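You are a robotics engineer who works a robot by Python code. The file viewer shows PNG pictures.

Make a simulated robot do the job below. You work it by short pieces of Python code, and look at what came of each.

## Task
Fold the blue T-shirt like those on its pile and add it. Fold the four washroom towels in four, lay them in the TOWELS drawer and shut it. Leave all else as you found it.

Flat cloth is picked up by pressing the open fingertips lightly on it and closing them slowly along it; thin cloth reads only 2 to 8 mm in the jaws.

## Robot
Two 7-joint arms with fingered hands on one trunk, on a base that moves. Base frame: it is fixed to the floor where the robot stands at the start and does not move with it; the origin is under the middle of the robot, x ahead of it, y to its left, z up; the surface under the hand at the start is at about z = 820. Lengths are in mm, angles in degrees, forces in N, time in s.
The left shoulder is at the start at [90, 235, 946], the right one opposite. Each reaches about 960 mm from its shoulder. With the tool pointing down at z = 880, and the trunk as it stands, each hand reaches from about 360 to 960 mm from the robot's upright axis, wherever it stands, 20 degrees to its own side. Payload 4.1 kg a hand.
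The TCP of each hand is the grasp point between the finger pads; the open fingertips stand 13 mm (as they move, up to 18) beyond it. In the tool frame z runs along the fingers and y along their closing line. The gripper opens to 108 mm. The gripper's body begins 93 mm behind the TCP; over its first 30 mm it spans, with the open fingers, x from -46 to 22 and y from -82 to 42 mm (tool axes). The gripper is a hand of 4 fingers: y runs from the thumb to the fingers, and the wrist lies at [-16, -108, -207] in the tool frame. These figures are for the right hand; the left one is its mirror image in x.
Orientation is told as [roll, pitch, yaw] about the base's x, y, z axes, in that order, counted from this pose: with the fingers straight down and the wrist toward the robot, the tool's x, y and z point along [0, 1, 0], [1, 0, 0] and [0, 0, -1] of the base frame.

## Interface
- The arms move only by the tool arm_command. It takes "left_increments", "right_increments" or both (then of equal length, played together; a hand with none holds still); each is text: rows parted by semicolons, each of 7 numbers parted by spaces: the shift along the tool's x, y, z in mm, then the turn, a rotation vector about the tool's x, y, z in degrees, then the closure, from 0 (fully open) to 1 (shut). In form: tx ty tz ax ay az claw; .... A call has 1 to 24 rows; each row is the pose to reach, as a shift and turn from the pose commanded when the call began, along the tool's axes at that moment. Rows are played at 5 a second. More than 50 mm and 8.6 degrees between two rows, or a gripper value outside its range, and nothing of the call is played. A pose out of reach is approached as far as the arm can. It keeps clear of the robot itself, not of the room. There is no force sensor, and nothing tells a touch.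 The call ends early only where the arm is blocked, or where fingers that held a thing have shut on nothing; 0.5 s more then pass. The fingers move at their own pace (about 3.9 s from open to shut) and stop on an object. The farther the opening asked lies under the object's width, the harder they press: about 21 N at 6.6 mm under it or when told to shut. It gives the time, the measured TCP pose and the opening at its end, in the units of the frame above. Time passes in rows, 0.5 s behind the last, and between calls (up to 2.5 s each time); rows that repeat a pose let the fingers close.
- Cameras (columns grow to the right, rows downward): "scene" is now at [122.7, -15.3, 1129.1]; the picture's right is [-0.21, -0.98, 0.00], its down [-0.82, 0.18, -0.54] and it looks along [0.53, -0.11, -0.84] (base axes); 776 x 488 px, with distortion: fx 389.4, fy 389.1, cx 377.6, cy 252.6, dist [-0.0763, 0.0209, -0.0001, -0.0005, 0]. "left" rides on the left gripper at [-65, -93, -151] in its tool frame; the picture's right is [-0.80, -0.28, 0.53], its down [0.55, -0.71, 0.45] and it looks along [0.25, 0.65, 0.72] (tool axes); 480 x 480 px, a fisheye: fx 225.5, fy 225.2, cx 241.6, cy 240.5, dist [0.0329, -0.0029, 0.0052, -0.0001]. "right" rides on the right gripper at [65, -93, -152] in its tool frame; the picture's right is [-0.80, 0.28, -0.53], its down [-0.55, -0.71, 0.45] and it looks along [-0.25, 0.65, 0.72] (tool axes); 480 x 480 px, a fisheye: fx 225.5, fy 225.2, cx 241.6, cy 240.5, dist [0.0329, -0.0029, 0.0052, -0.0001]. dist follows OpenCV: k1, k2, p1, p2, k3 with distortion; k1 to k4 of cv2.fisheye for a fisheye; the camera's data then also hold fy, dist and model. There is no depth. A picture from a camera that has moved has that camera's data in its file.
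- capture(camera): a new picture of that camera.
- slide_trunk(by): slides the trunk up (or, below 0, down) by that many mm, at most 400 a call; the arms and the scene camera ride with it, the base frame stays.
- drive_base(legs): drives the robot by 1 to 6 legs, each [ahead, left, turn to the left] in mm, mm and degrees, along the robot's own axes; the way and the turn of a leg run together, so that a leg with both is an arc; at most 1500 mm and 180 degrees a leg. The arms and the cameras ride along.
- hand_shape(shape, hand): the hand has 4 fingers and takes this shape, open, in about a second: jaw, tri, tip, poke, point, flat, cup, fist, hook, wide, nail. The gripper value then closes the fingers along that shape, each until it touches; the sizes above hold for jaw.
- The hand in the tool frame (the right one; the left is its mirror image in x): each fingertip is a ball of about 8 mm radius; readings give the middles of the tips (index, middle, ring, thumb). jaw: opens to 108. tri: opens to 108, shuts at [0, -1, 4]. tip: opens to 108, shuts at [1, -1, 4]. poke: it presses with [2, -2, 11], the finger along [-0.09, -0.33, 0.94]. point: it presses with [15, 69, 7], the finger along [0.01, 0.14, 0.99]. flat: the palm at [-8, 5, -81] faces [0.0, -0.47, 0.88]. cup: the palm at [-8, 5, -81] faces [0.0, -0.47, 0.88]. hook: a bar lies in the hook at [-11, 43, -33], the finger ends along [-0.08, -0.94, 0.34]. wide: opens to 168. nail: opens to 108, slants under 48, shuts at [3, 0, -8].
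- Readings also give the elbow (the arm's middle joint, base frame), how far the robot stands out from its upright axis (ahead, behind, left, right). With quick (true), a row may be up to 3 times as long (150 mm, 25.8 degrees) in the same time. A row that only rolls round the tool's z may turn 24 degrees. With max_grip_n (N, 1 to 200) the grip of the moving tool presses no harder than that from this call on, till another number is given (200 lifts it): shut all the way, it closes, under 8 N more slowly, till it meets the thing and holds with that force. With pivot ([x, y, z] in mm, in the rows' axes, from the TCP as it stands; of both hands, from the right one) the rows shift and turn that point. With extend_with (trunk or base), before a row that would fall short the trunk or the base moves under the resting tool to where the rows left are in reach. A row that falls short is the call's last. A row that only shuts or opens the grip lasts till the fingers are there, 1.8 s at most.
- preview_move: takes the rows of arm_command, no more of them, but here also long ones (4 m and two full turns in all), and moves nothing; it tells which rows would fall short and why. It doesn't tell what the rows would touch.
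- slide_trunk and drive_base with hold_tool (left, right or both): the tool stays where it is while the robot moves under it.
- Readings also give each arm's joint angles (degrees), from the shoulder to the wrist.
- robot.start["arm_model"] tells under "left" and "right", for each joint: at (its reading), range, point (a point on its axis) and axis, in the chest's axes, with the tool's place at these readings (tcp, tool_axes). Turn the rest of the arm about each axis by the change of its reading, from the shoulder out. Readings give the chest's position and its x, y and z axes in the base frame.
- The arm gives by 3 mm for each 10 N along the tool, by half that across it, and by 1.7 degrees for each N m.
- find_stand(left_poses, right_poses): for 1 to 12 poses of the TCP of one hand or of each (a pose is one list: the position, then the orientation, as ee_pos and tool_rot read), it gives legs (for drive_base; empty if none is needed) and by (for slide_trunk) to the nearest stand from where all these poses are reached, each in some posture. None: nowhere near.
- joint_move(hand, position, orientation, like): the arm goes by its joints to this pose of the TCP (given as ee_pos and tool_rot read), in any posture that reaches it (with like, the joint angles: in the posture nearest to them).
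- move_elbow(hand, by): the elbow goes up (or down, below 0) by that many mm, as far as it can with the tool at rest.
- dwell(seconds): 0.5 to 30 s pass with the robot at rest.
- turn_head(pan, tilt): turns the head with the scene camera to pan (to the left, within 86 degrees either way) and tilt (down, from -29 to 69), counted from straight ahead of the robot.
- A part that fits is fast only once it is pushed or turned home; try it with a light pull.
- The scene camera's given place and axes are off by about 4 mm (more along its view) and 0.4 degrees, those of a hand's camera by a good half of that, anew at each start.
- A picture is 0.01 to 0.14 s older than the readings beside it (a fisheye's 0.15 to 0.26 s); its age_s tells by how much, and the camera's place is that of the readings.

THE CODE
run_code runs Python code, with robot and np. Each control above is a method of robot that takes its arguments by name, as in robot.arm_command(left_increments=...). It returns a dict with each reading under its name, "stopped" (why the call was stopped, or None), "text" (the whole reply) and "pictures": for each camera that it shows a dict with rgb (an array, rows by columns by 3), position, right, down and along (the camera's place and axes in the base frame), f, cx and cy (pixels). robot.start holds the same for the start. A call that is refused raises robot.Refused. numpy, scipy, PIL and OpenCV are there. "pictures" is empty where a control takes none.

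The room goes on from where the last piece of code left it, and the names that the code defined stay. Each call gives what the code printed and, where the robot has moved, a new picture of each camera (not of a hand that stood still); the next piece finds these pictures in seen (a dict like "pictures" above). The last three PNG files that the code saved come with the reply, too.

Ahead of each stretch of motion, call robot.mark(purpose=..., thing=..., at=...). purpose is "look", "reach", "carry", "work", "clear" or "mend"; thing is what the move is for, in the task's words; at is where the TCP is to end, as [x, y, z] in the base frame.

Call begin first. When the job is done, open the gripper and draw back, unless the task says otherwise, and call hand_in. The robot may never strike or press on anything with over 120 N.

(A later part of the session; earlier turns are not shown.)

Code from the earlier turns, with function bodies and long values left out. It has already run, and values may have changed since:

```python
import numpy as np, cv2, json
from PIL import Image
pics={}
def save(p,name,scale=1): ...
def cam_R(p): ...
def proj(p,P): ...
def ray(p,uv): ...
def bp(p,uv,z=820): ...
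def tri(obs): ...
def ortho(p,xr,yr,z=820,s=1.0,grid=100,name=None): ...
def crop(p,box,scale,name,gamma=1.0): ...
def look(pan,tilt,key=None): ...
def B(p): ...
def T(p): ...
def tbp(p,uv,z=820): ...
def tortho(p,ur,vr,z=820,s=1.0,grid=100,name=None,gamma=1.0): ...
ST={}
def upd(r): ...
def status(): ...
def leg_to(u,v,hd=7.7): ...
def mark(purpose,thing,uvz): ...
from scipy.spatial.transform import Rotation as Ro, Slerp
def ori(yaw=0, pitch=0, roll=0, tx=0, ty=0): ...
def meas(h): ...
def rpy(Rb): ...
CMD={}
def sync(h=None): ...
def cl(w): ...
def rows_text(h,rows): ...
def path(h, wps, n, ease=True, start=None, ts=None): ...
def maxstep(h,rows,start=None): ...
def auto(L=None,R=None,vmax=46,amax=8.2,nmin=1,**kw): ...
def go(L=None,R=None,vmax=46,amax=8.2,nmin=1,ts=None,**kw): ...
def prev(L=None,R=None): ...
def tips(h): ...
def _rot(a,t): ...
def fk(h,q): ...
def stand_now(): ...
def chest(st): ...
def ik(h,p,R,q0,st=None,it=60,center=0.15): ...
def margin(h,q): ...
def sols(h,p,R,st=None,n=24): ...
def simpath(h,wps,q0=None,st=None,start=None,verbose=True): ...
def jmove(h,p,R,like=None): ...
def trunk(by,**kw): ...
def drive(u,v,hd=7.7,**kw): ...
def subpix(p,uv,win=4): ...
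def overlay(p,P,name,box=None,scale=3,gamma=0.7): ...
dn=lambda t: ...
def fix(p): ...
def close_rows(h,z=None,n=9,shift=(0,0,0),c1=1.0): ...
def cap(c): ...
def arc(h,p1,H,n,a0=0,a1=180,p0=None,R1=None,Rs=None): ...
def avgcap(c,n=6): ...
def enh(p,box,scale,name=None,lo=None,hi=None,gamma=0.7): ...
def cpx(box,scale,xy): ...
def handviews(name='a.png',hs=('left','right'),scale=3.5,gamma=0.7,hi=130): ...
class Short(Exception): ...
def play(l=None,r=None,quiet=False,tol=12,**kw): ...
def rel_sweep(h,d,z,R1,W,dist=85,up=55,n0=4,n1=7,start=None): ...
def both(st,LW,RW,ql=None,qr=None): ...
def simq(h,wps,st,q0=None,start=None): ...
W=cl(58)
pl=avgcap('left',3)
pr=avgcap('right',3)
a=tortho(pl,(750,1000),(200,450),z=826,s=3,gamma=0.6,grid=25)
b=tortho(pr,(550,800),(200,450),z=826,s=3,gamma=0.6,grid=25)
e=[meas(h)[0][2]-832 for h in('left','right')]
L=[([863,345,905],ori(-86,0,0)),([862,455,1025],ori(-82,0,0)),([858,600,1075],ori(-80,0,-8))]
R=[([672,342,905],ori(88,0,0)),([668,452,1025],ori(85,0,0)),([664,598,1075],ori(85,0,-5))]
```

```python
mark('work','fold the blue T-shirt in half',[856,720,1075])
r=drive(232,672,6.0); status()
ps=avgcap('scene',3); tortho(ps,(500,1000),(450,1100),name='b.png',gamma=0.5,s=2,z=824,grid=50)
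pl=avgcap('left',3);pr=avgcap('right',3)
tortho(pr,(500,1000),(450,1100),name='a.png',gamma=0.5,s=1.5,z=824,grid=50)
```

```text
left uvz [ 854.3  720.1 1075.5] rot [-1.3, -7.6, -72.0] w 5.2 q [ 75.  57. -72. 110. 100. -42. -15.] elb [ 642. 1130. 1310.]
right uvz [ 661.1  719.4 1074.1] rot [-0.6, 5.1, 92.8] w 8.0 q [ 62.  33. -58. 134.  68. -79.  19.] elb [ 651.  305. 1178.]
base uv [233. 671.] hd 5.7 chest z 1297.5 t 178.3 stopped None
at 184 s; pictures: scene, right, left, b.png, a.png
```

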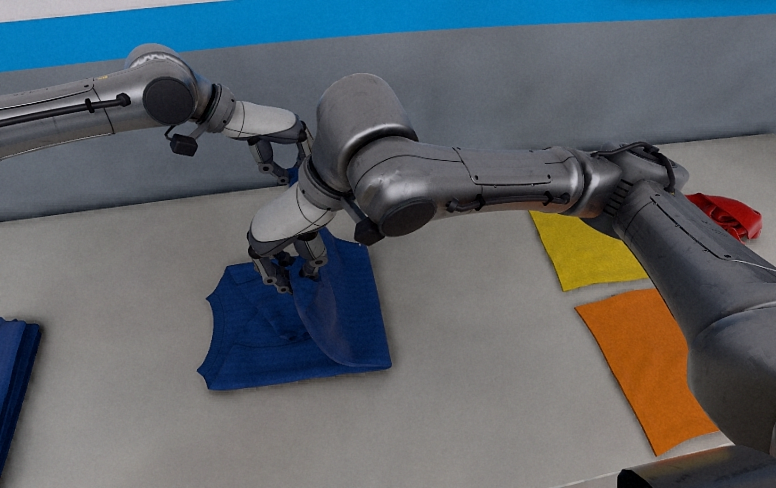

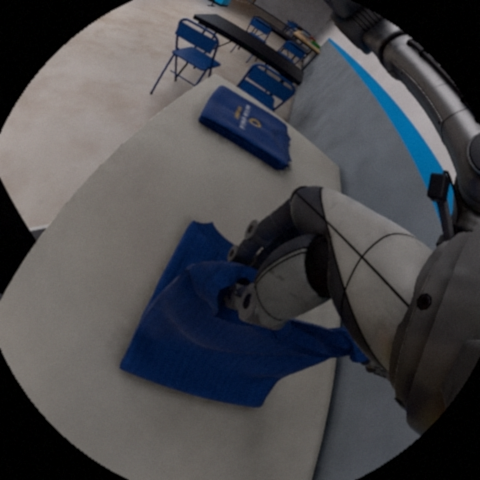

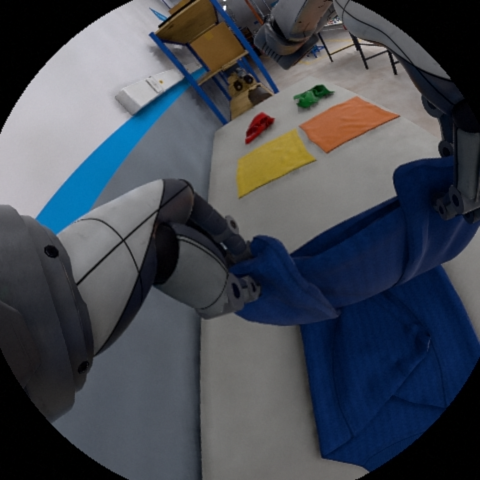

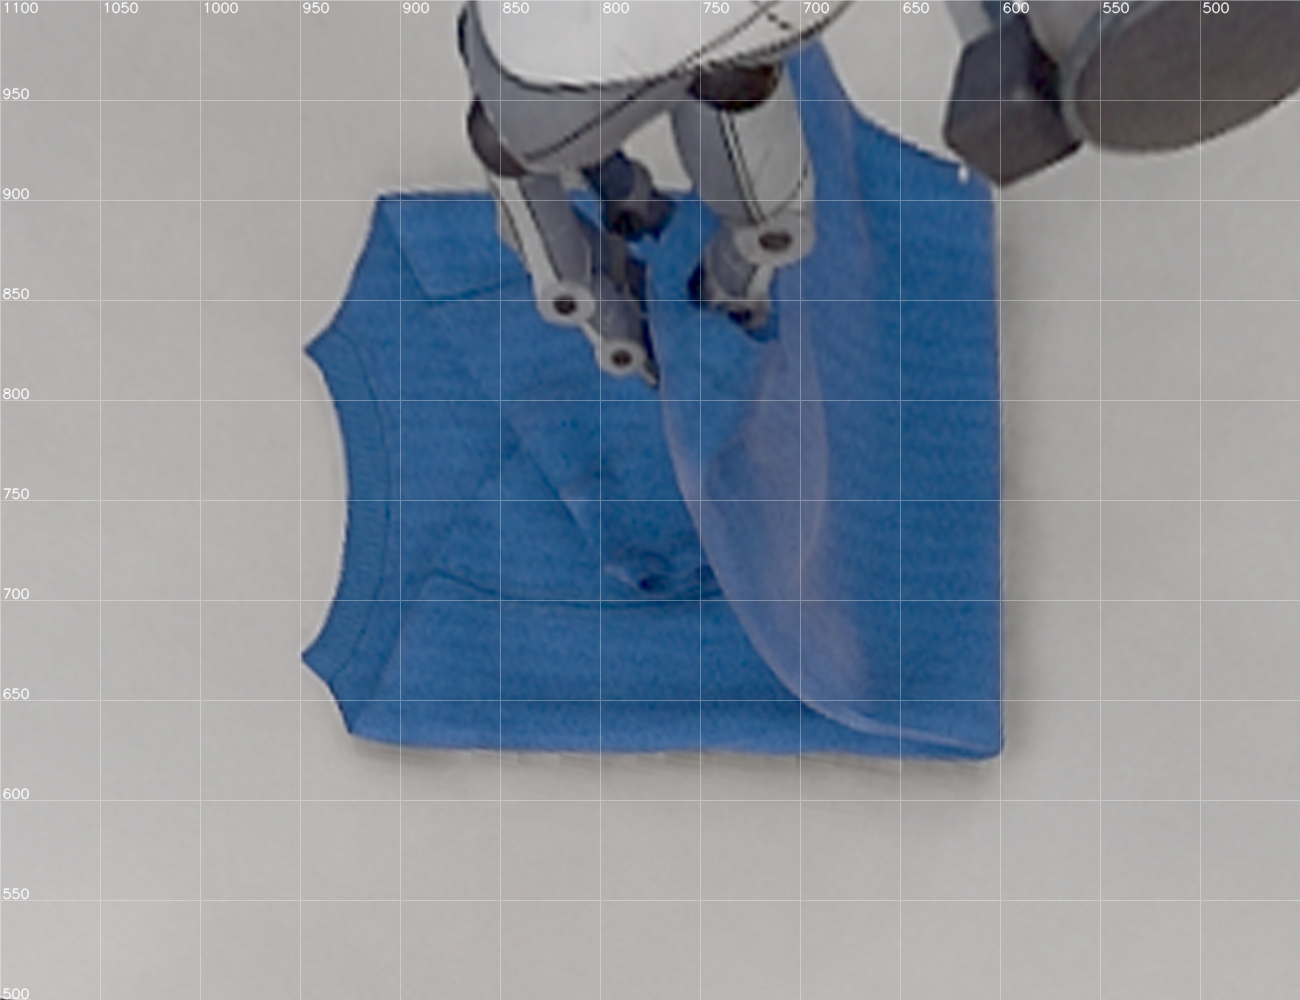

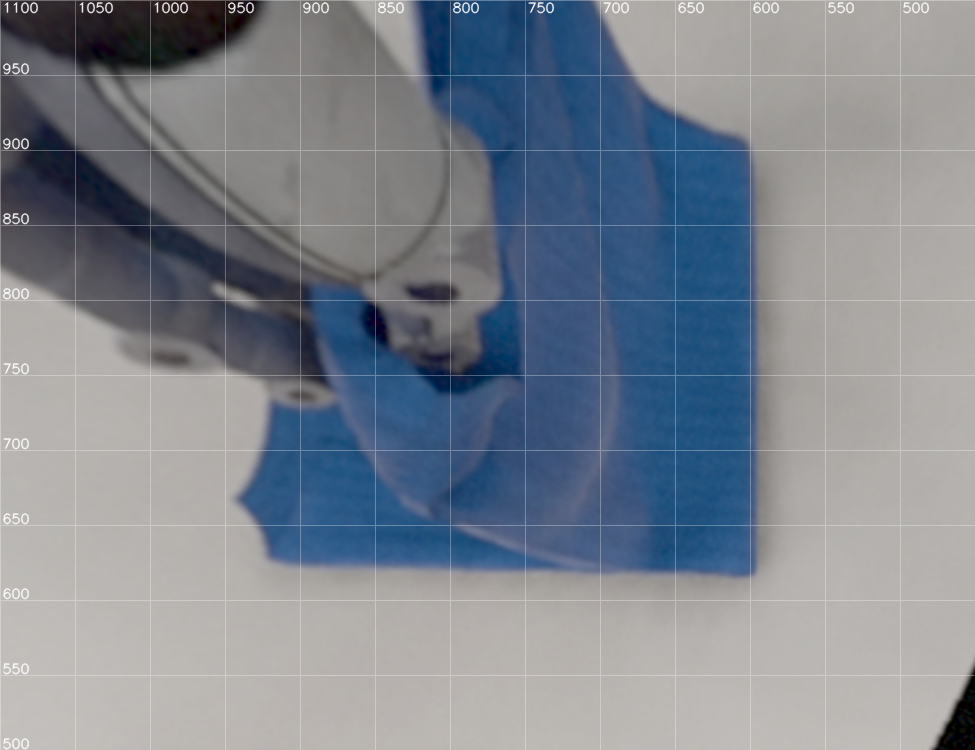

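```python
mark('work','fold the blue T-shirt in half',[862,868,868])
L=[([858,805,1000],ori(-82,0,-16)),([861,855,918],ori(-84,0,-22)),([862,868,868],ori(-85,0,-25))]
R=[([663,805,1000],ori(86,0,-10)),([666,855,918],ori(88,0,-14)),([667,868,868],ori(88,0,-16))]
prev(L,R)
res=go(L,R,vmax=28)
ps=avgcap('scene',3); tortho(ps,(500,1000),(450,1100),name='b.png',gamma=0.5,s=2,z=835,grid=50)
handviews()
```

```text
every row is in reach
left fingertips at the last pose, as now bent (base frame): [[731.0, 961.0, 869.0], [751.0, 964.0, 869.0], [767.0, 976.0, 869.0], [735.0, 980.0, 864.0]]
right fingertips at the last pose, as now bent (base frame): [[534.0, 958.0, 861.0], [554.0, 961.0, 861.0], [572.0, 959.0, 865.0], [544.0, 943.0, 868.0]]
left at [861.1 867.8 867.6] err [-0.9 -0.2 -0.4] ang 0.3 w 4.8 q [ 42  52 -51  79 130 -54 -81] elb [ 566. 1162. 1143.]
right at [667.3 867.4 868.2] err [ 0.3 -0.6  0.2] ang 0.2 w 7.2 q [ 60   5 -80  97  53 -70  12] elb [ 637.  477. 1103.]
at 188 s; pictures: scene, right, left, b.png, a.png
```

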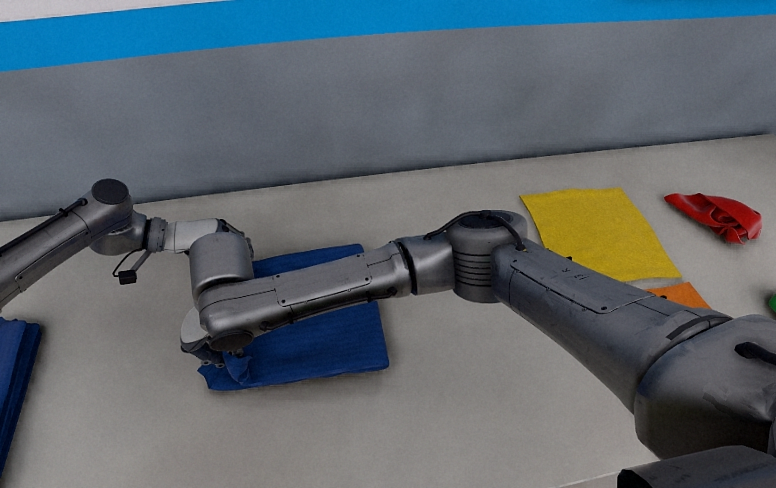

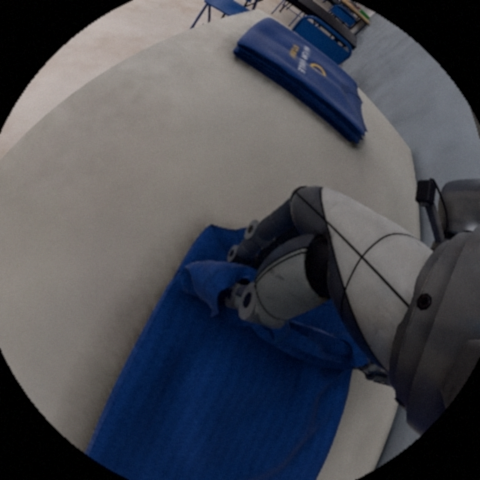

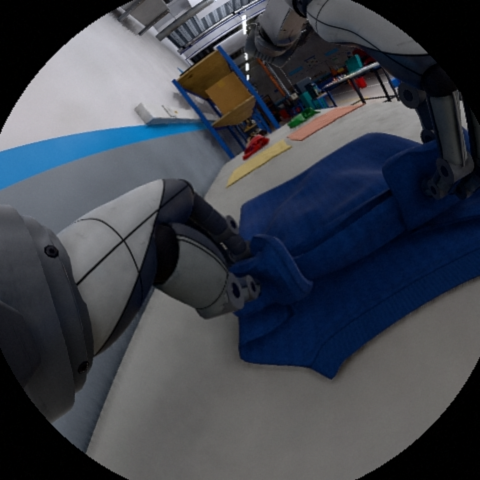

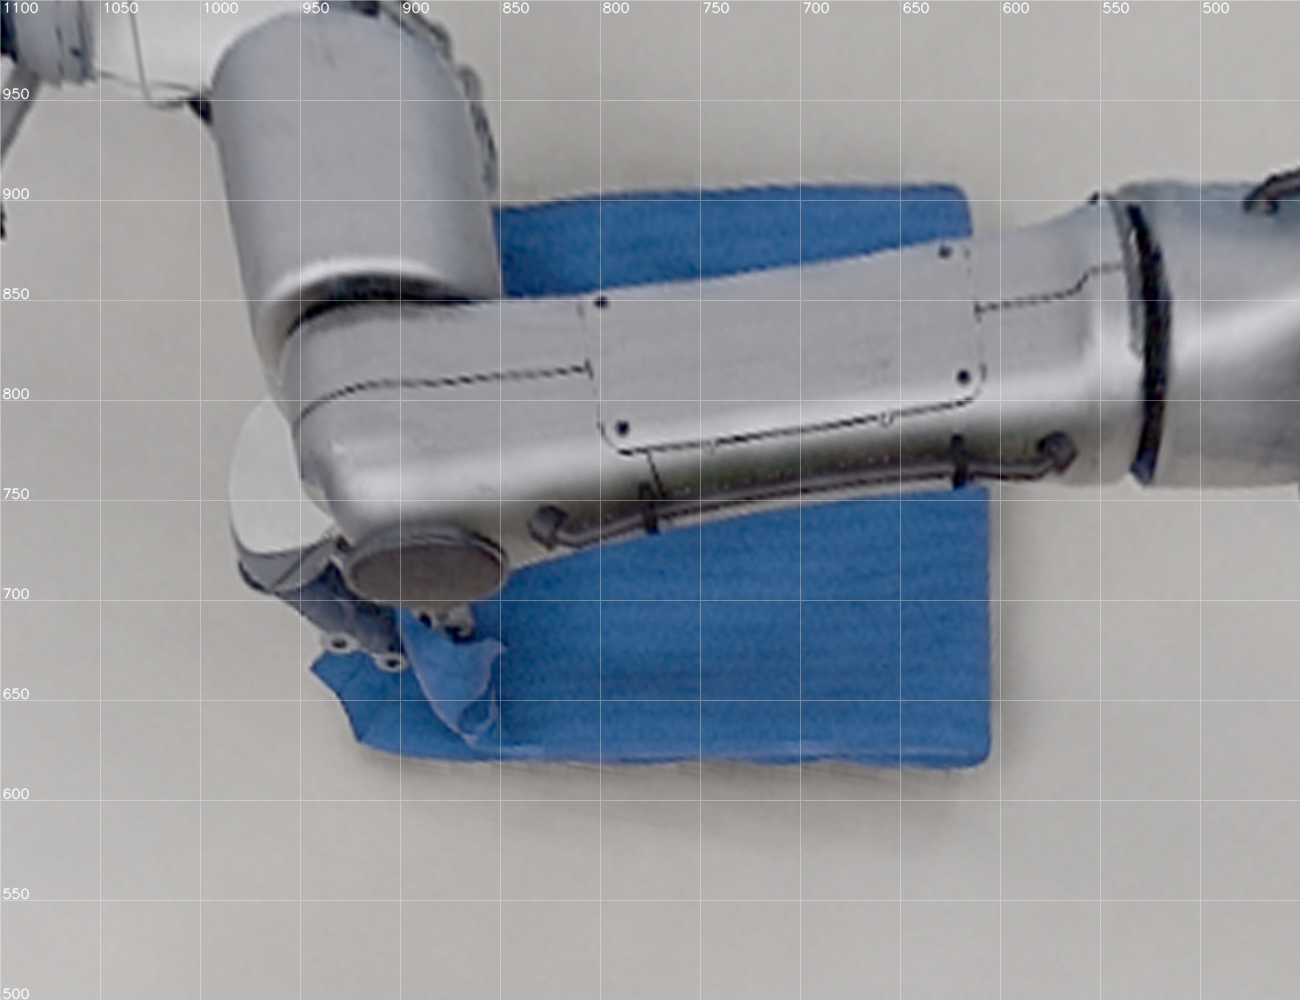

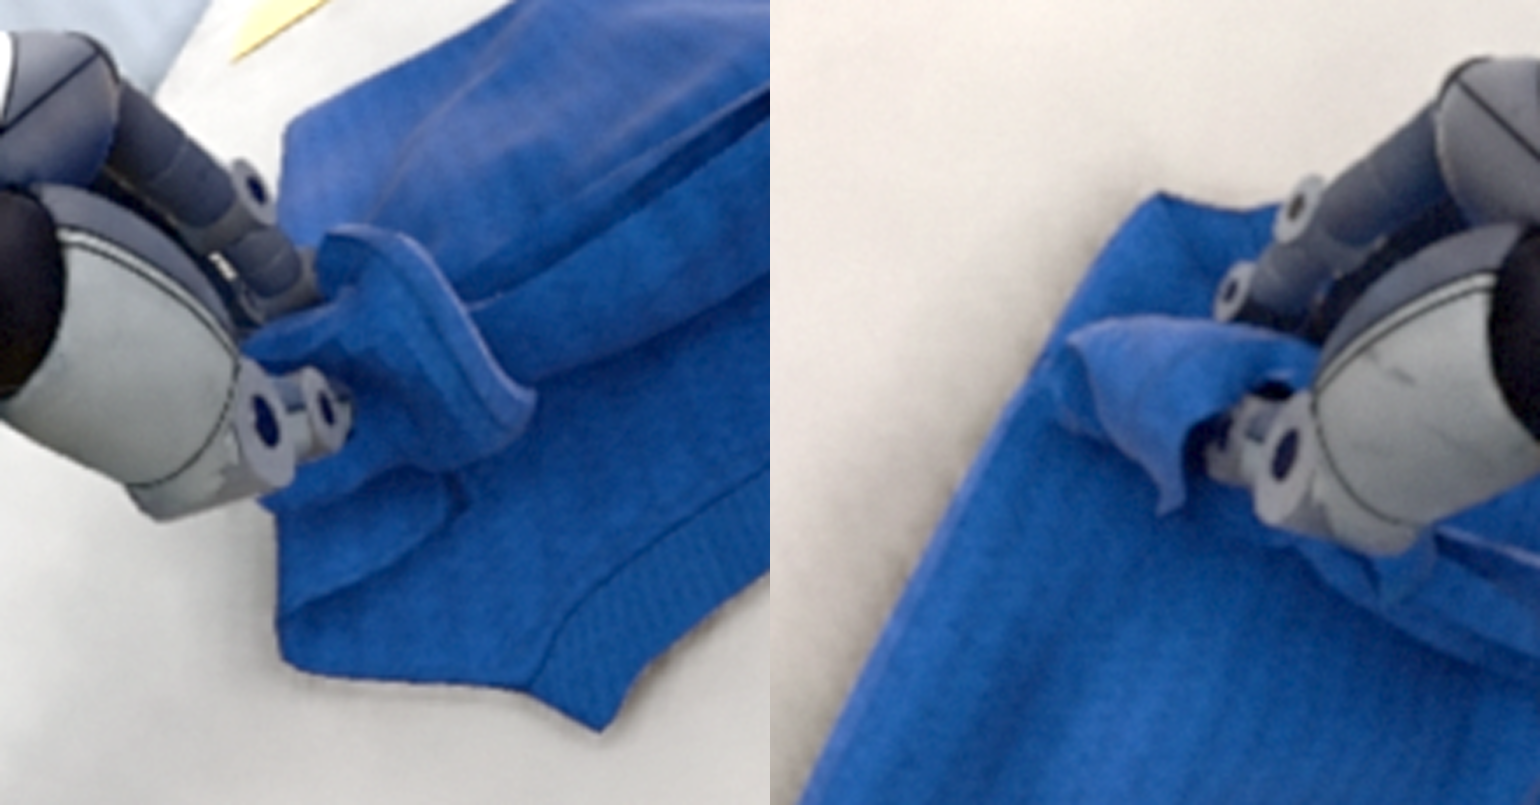

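```python
mark('clear','blue T-shirt',[862,965,915])
W=cl(34)
l=rel_sweep('left',(0,1,0),856,ori(-86,0,0),W,dist=85,n1=9)
r=rel_sweep('right',(0,1,0),857,ori(88,0,0),W,dist=85,n1=9)
rr=prev([x[:2] for x in l],[x[:2] for x in r])
if 'short' not in rr['text']:
    res=play(l,r)
    ps=avgcap('scene',3); tortho(ps,(500,1000),(450,1100),name='b.png',gamma=0.5,s=2,z=835,grid=50)
    pl=avgcap('left',3);pr=avgcap('right',3)
    Image.fromarray(np.hstack([enh(pl,(160,80,480,400),2.5,hi=130),enh(pr,(60,160,380,480),2.5,hi=130)])).save('a.png')
```

```text
every row is in reach
left fingertips at the last pose, as now bent (base frame): [[717.0, 1061.0, 906.0], [737.0, 1064.0, 906.0], [753.0, 1075.0, 911.0], [721.0, 1079.0, 910.0]]
right fingertips at the last pose, as now bent (base frame): [[521.0, 1058.0, 908.0], [540.0, 1061.0, 908.0], [559.0, 1058.0, 911.0], [530.0, 1042.0, 911.0]]
left at [861.5 968.3 911. ] err [-0.5  0.3  0. ] ang 0.2 w 35.2 q [ 55  66 -67  91 114 -54 -62] elb [ 569. 1201. 1242.]
right at [667.3 966.3 911.9] err [ 0.3 -1.7 -0.1] ang 0.1 w 34.4 q [ 59  -1 -75  92  49 -60  10] elb [ 623.  518. 1095.]
at 191 s; pictures: scene, right, left, b.png, a.png
```

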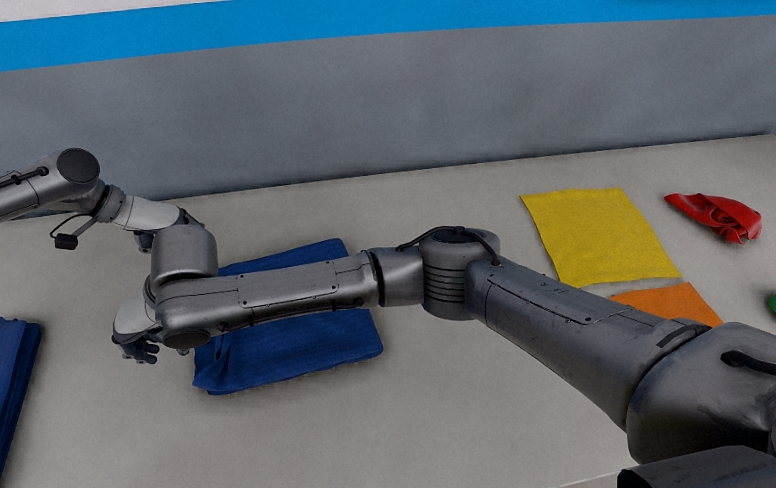

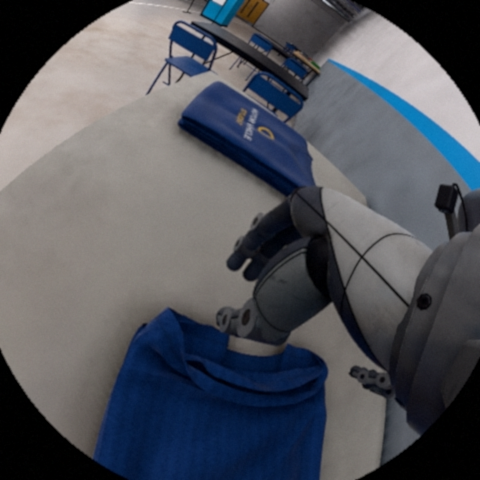

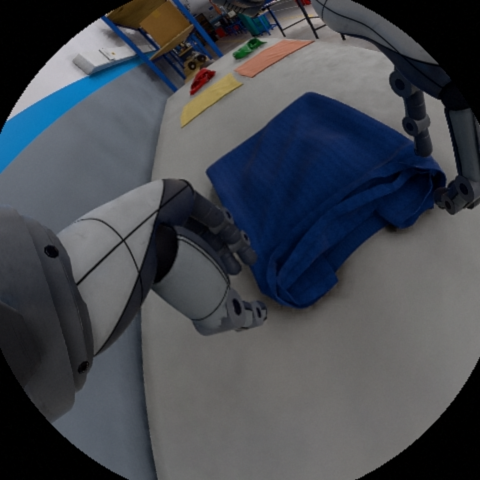

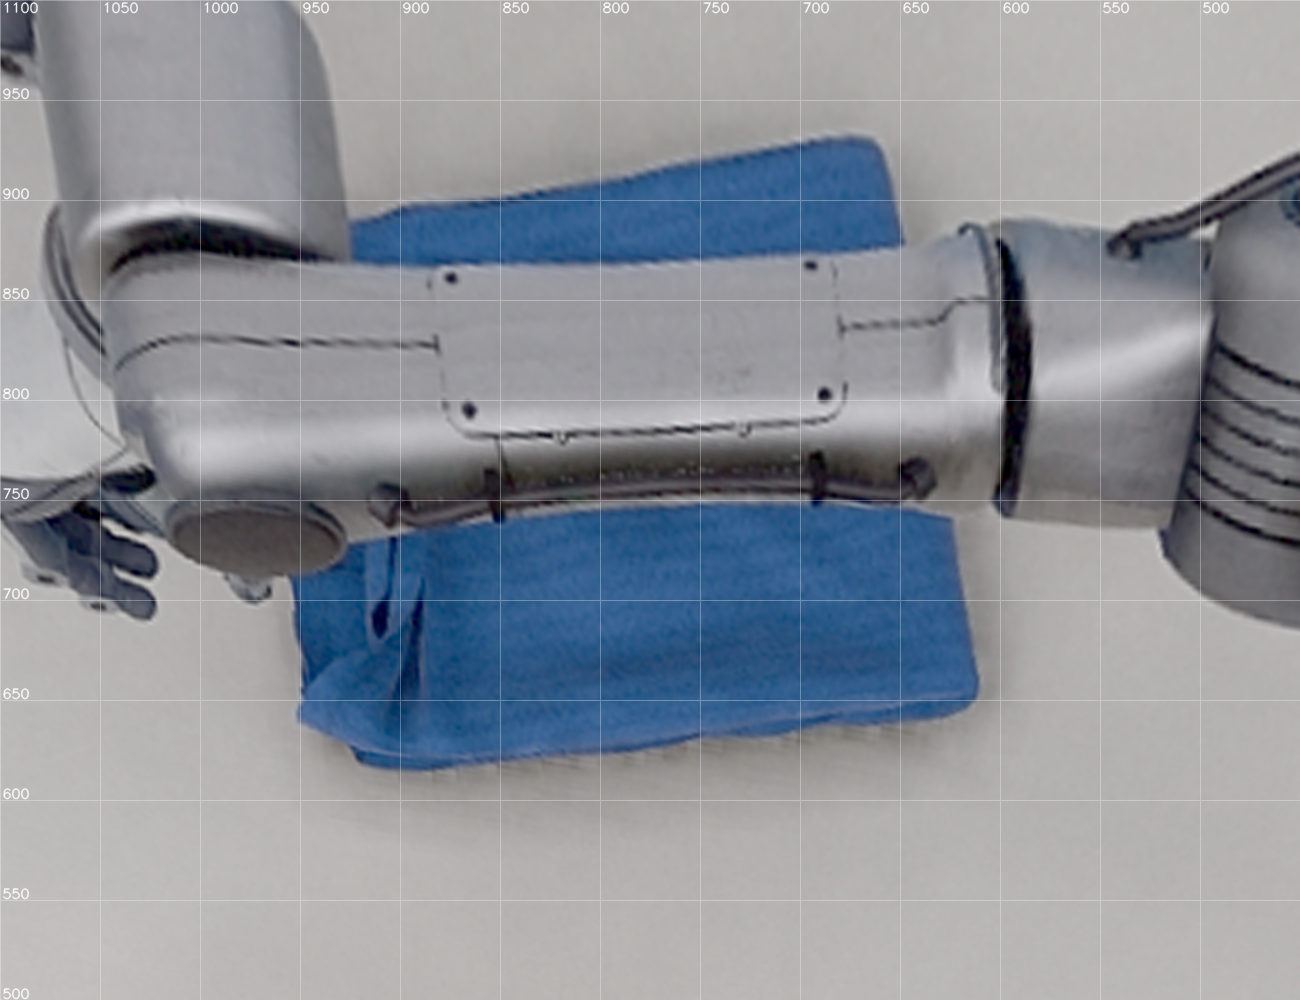

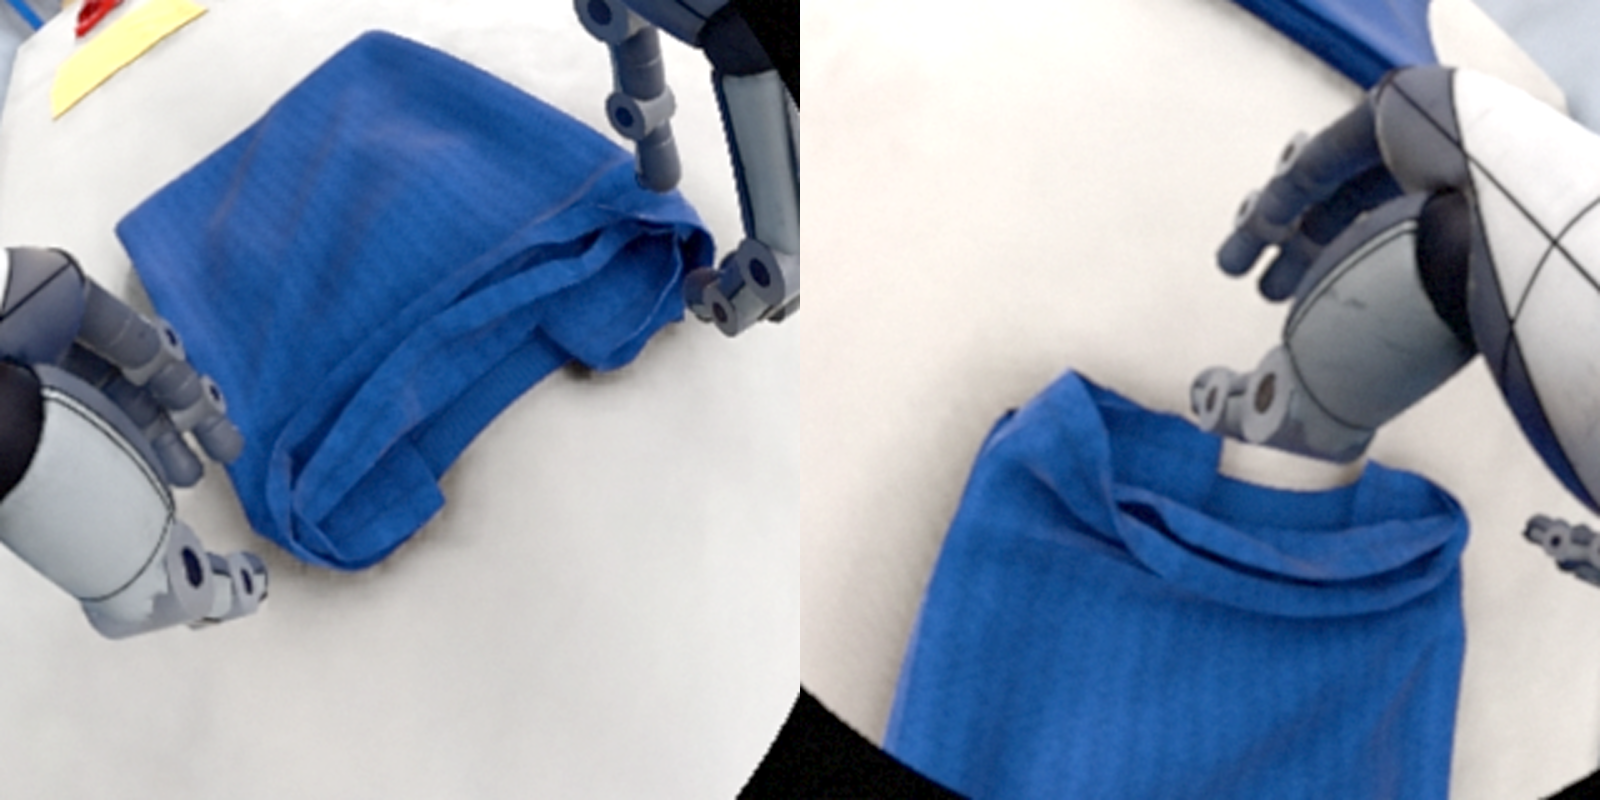

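```python
LW=[([880,690,900],ori(-92)),([880,690,836],ori(-92)),([865,800,1050],ori(-92,0,-10)),([840,900,1180],ori(-92,0,-20))]
RW=[([700,658,930],ori(0)),([700,658,900],ori(-68)),([700,658,836],ori(-68)),([685,768,1050],ori(-68,0,-10)),([660,868,1180],ori(-68,0,-20))]
for z in (1300,1400):
  for (u,v) in ((240,900),(240,1000),(200,1000),(240,1100)):
        for hd in (-20,-35,-50):
            st=(u,v,hd,z); print(st,simq('left',LW,st),simq('right',RW,st))
```

```text
(240, 900, -20, 1300) (0, 22) (107, 0)
(240, 900, -35, 1300) (0, 16) (124, 0)
(240, 900, -50, 1300) (0, 7) (141, 0)
(240, 1000, -20, 1300) (0, 24) (0, 0)
(240, 1000, -35, 1300) (0, 14) (85, 0)
(240, 1000, -50, 1300) (0, 10) (98, 0)
(200, 1000, -20, 1300) (0, 17) (0, 0)
(200, 1000, -35, 1300) (0, 22) (83, 0)
(200, 1000, -50, 1300) (0, 11) (0, 2)
(240, 1100, -20, 1300) (29, -14) (0, 1)
(240, 1100, -35, 1300) (0, 19) (0, 0)
(240, 1100, -50, 1300) (0, 10) (0, 0)
(240, 900, -20, 1400) (0, 23) (74, 0)
(240, 900, -35, 1400) (0, 18) (88, 0)
(240, 900, -50, 1400) (0, 13) (107, 0)
(240, 1000, -20, 1400) (5, 0) (39, 0)
(240, 1000, -35, 1400) (0, 15) (51, 0)
(240, 1000, -50, 1400) (0, 10) (65, 0)
(200, 1000, -20, 1400) (46, -10) (39, 0)
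(200, 1000, -35, 1400) (0, 23) (53, 0)
(200, 1000, -50, 1400) (0, 0) (66, 0)
(240, 1100, -20, 1400) (84, -7) (6, 0)
(240, 1100, -35, 1400) (7, 1) (18, 0)
(240, 1100, -50, 1400) (0, 13) (30, 0)
at 191 s; pictures: none, as the robot has not moved
```

```python
for st in [(240,950,-35,1380),(200,1000,-30,1380)]:
    print(st); both(st,None,RW)
    for w in RW[2:]:
        print(w[0]); sols('right',w[0],w[1],st,n=14)
```

```text
(240, 950, -35, 1380)
   right [700 658 930] [ 38  27 -69 108  17 -67  50] err 0 marg 26 elb [ 301.  467. 1114.]
   right [700 658 900] [  26    0  -57   87  -15 -103   92] err 0 marg 12 elb [ 334.  639. 1044.]
   right [700 658 836] [ 23  -1 -57  77 -18 -93  94] err 0 marg 17 elb [ 323.  656. 1035.]
   right [ 685  768 1050] [  19  -23  -54   90  -50 -115   70] err 5 marg 0 elb [ 357.  794. 1060.]
   right [ 660  868 1180] [  15  -23  -69  100  -66 -115   62] err 76 marg 0 elb [ 334.  811. 1052.]
[700, 658, 836]
   right [ 20  -5 -51  75 -25 -90  89] marg 18 elb [ 316.  688. 1029.]
   right [  78    6 -113   72 -127   73  -45] marg 29 elb [ 517.  560. 1283.]
   right [  13  -13  -24   88  142   85 -122] marg 10 elb [ 304.  735. 1024.]
[685, 768, 1050]
   right [ 104    1 -109  111   74  -96  164] marg 8 elb [ 556.  630. 1441.]
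   right [ 112   -3 -110   87  -99   86  -35] marg 20 elb [ 558.  676. 1475.]
[660, 868, 1180]
   right [ 142  -11 -101  106  107  -88  160] marg 12 elb [ 500.  820. 1596.]
   right [ 137  -12 -103   83  -78   94  -41] marg 11 elb [ 516.  806. 1573.]
(200, 1000, -30, 1380)
   right [700 658 930] [ 38  33 -64 104  22 -62  47] err 0 marg 25 elb [ 286.  492. 1136.]
   right [700 658 900] [  31    8  -53   85   -7 -100   94] err 0 marg 15 elb [ 329.  641. 1062.]
   right [700 658 836] [ 29   5 -54  75 -11 -90  96] err 0 marg 20 elb [ 320.  661. 1052.]
   right [ 685  768 1050] [  25  -20  -42   88  -48 -113   67] err 0 marg 2 elb [ 354.  820. 1065.]
   right [ 660  868 1180] [  24  -23  -54   96  -64 -115   59] err 54 marg 0 elb [ 351.  846. 1070.]
[700, 658, 836]
   right [ 23  -2 -42  72 -23 -87  86] marg 21 elb [ 311.  713. 1037.]
   right [  25    2  -27   82  158   89 -111] marg 6 elb [ 312.  678. 1043.]
   right [  77   13 -112   68 -126   69  -50] marg 35 elb [ 491.  587. 1288.]
[685, 768, 1050]
   right [  23  -22  -40   88  -51 -111   66] marg 1 elb [ 351.  834. 1066.]
   right [  97   12 -108  110   67  -99  158] marg 14 elb [ 524.  625. 1419.]
   right [ 107    7 -112   87 -103   85  -40] marg 30 elb [ 534.  681. 1471.]
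   right [  21  -22  -29  108  121  111 -138] marg 1 elb [ 343.  832. 1061.]
[660, 868, 1180]
   right [ 135   -3 -109  109  102  -88  159] marg 13 elb [ 491.  826. 1597.]
   right [ 130   -3 -109   85  -82   92  -43] marg 20 elb [ 505.  813. 1575.]
at 191 s; pictures: none, as the robot has not moved
```

```python
def pair(Cuv,phi,z,lean=0,half=92,toe=12):
    f=np.radians(phi); s=np.array([-np.sin(f),np.cos(f)]); Rz=Ro.from_euler('z',phi,degrees=True).as_matrix()
    return ([*(np.array(Cuv)+half*s),z],Rz@ori(-toe,-lean)),([*(np.array(Cuv)-half*s),z],Rz@ori(toe,-lean))
PP=[pair((790,672),-80,900),pair((790,672),-80,836),pair((788,690),-70,960,8),pair((780,710),-50,1090,18),pair((770,720),-32,1190,26),pair((765,725),-26,1245,30)]
LW=[p[0] for p in PP]; RW=[([700,658,930],ori(0))]+[p[1] for p in PP]
for st in [(215,990,-32,1400),(230,1020,-35,1420)]:
    print(st); both(st,LW,RW)
```

```text
(215, 990, -32, 1400)
   left [881. 688. 900.] [ 54  31 -68  67  79 -39 -22] err 0 marg 54 elb [ 745. 1079. 1225.]
   left [881. 688. 836.] [ 51  23 -65  52  84 -37 -36] err 0 marg 46 elb [ 715. 1044. 1193.]
   left [874. 721. 960.] [ 45  41 -61  89  55 -36   5] err 0 marg 54 elb [ 742. 1171. 1212.]
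   left [ 850.  769. 1090.] [ 33  47 -47 116  22 -54  39] err 0 marg 28 elb [ 713. 1245. 1189.]
   left [ 819.  798. 1190.] [ 33  43 -44 132   4 -81  55] err 0 marg 12 elb [ 710. 1228. 1177.]
   left [ 805.  808. 1245.] [ 38  42 -44 138   0 -94  57] err 0 marg 6 elb [ 725. 1200. 1190.]
   right [700 658 930] [ 37  30 -65 102  20 -61  46] err 0 marg 25 elb [ 285.  496. 1139.]
   right [699. 656. 900.] [ 28   4 -53  83 -12 -97  92] err 0 marg 18 elb [ 324.  654. 1070.]
   right [699. 656. 836.] [ 26   2 -54  72 -14 -88  96] err 0 marg 23 elb [ 318.  669. 1063.]
   right [702. 659. 960.] [ 26   4 -52  91 -22 -98  78] err 0 marg 17 elb [ 315.  661. 1063.]
   right [ 710.  651. 1090.] [ 28   6 -47 110 -24 -96  54] err 0 marg 17 elb [ 319.  638. 1072.]
   right [ 721.  642. 1190.] [ 33  12 -42 122 -12 -91  39] err 0 marg 21 elb [ 332.  591. 1098.]
   right [ 725.  642. 1245.] [ 38  15 -40 126  -6 -91  36] err 0 marg 18 elb [ 349.  568. 1121.]
(230, 1020, -35, 1420)
   left [881. 688. 900.] [ 53  30 -69  65  77 -36 -19] err 0 marg 53 elb [ 758. 1081. 1235.]
   left [881. 688. 836.] [ 50  21 -65  49  83 -35 -35] err 0 marg 44 elb [ 724. 1043. 1205.]
   left [874. 721. 960.] [ 43  40 -61  88  50 -35   9] err 0 marg 53 elb [ 757. 1175. 1217.]
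   left [ 850.  769. 1090.] [ 30  44 -46 115  17 -55  40] err 0 marg 29 elb [ 726. 1247. 1188.]
   left [ 819.  798. 1190.] [ 30  39 -44 131  -1 -83  54] err 0 marg 13 elb [ 717. 1223. 1171.]
   left [ 805.  808. 1245.] [ 34  36 -43 136  -7 -96  54] err 0 marg 8 elb [ 723. 1188. 1173.]
   right [700 658 930] [ 36  30 -65  99  21 -56  42] err 0 marg 25 elb [ 272.  527. 1155.]
   right [699. 656. 900.] [ 27   4 -53  80 -13 -92  90] err 0 marg 23 elb [ 315.  680. 1087.]
   right [699. 656. 836.] [ 26   3 -55  69 -14 -82  95] err 0 marg 26 elb [ 315.  693. 1083.]
   right [702. 659. 960.] [ 26   6 -53  90 -20 -94  79] err 0 marg 21 elb [ 305.  675. 1083.]
   right [ 710.  651. 1090.] [ 28  11 -50 109 -20 -92  57] err 0 marg 21 elb [ 303.  639. 1095.]
   right [ 721.  642. 1190.] [ 34  18 -45 121  -8 -86  43] err 0 marg 23 elb [ 307.  585. 1126.]
   right [ 725.  642. 1245.] [ 38  21 -43 126  -2 -85  40] err 0 marg 18 elb [ 319.  559. 1151.]
at 191 s; pictures: none, as the robot has not moved
```

```python
mark('reach','folded blue T-shirt',[900,880,1020])
trunk(112)
r=drive(222,1005,7.7-33); status()
p=look(8,58); ps=avgcap('scene',3); pics['t6']=ps
tortho(ps,(500,1000),(500,1100),name='b.png',gamma=0.5,s=2,z=845,grid=50)
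```

```text
left uvz [ 908.6  937.7 1023.1] rot [0.0, 0.0, -108.9] w 35.2 q [ 55.  66. -67.  91. 114. -54. -62.] elb [ 777. 1289. 1354.]
right uvz [ 741.1 1035.8 1024.1] rot [-0.1, 0.0, 64.9] w 34.4 q [ 59.  -1. -75.  92.  49. -60.  10.] elb [ 474.  675. 1207.]
base uv [ 216. 1014.] hd -24.7 chest z 1408.7 t 195.3 stopped None
at 196 s; pictures: scene, right, left, b.png
```

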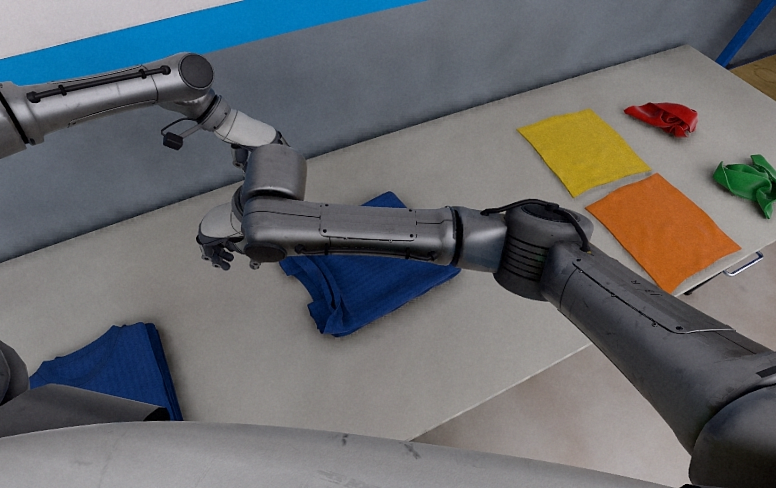

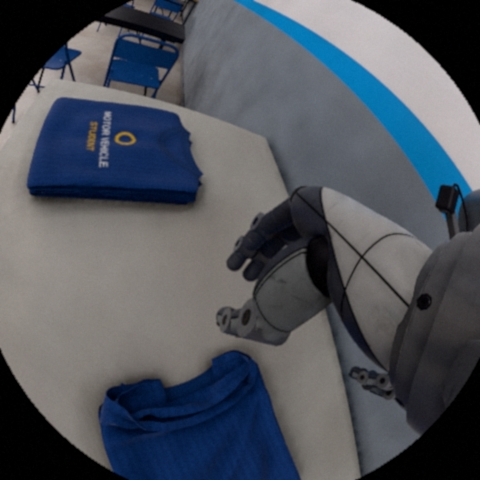

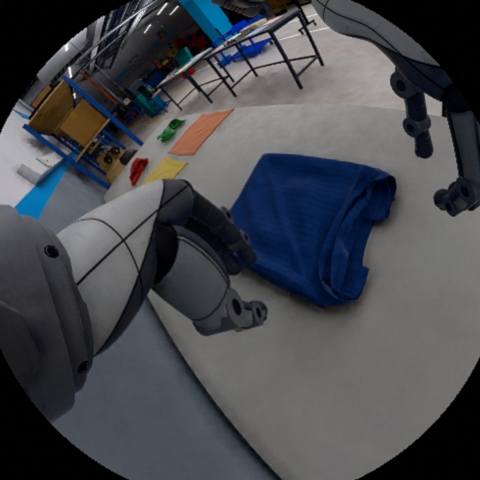

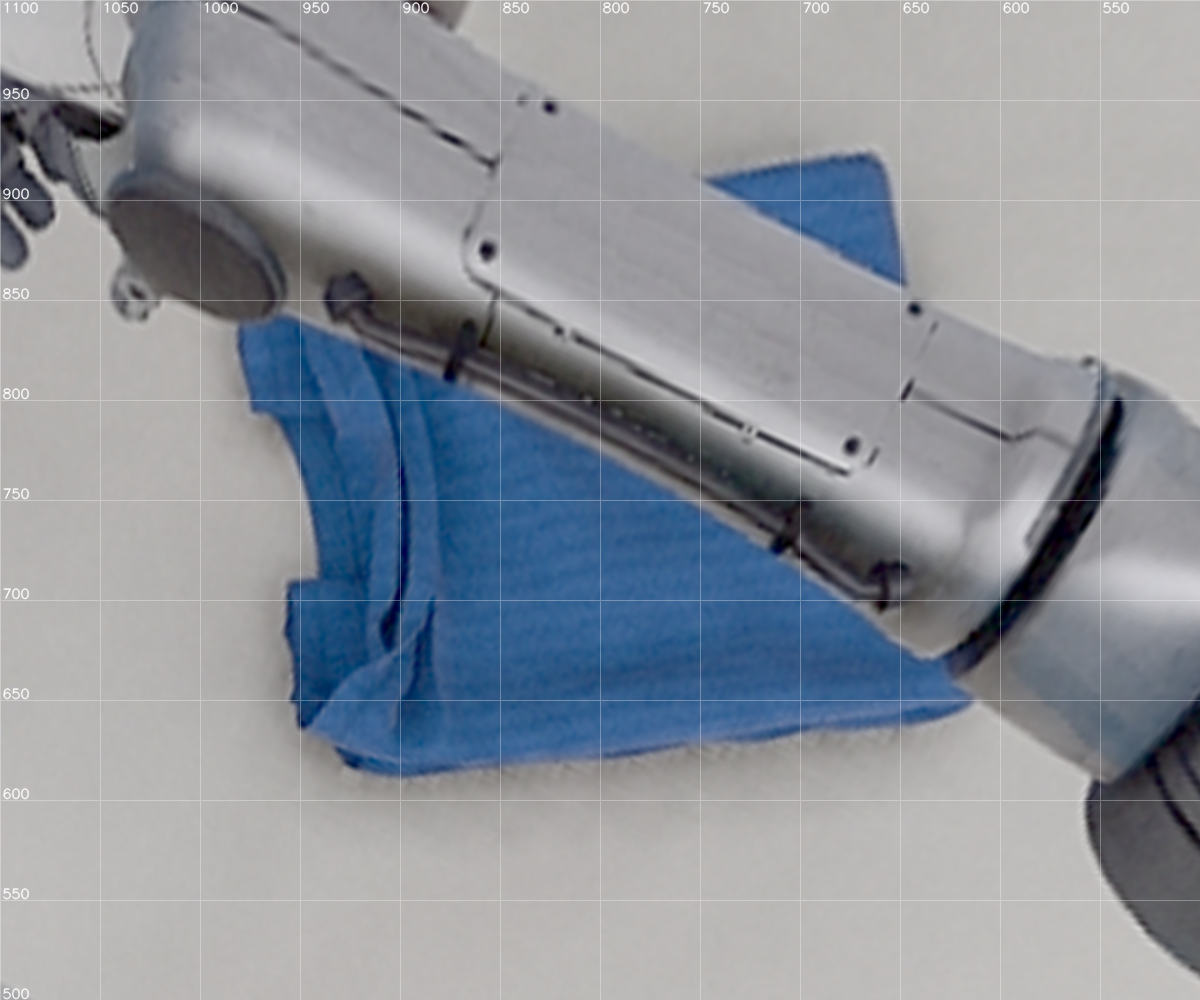

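```python
pics['r6']=avgcap('right',3); pics['l6']=avgcap('left',3)
W=cl(62)
mark('reach','fold of the blue T-shirt',[690,640,930])
R=[([660,850,1020],ori(20),W),([680,660,960],ori(-30),W),([697,650,915],ori(-68),W)]
l,r=auto(R=R)
n=len(r); print(n)
l=[tuple(CMD['left'])]*(n-12)+path('left',[([850,880,960],ori(-95),cl(14)),([785,845,895],ori(-85),cl(12))],12)
prev([x[:2] for x in l][-24:],[x[:2] for x in r][-24:])
res=play(l,r)
ps=avgcap('scene',3); tortho(ps,(500,1000),(500,1100),name='b.png',gamma=0.5,s=2,z=845,grid=50)
handviews()
```

```text
18
every row is in reach
left fingertips at the last pose, as now bent (base frame): [[661.0, 918.0, 891.0], [680.0, 923.0, 891.0], [698.0, 925.0, 895.0], [661.0, 970.0, 892.0]]
right fingertips at the last pose, as now bent (base frame): [[623.0, 723.0, 911.0], [607.0, 713.0, 911.0], [592.0, 703.0, 915.0], [590.0, 760.0, 912.0]]
left at [785.2 846.5 895. ] err [0.2 1.5 0. ] ang 0.2 w 12.8 q [ 37  52 -72 104  42 -34  18] elb [ 731. 1274. 1221.]
right at [697.6 652.1 914.8] err [ 0.6  2.1 -0.2] ang 0.3 w 60.0 q [ 29   8 -53  86 -10 -98  92] elb [ 317.  652. 1081.]
at 200 s; pictures: scene, right, left, b.png, a.png
```

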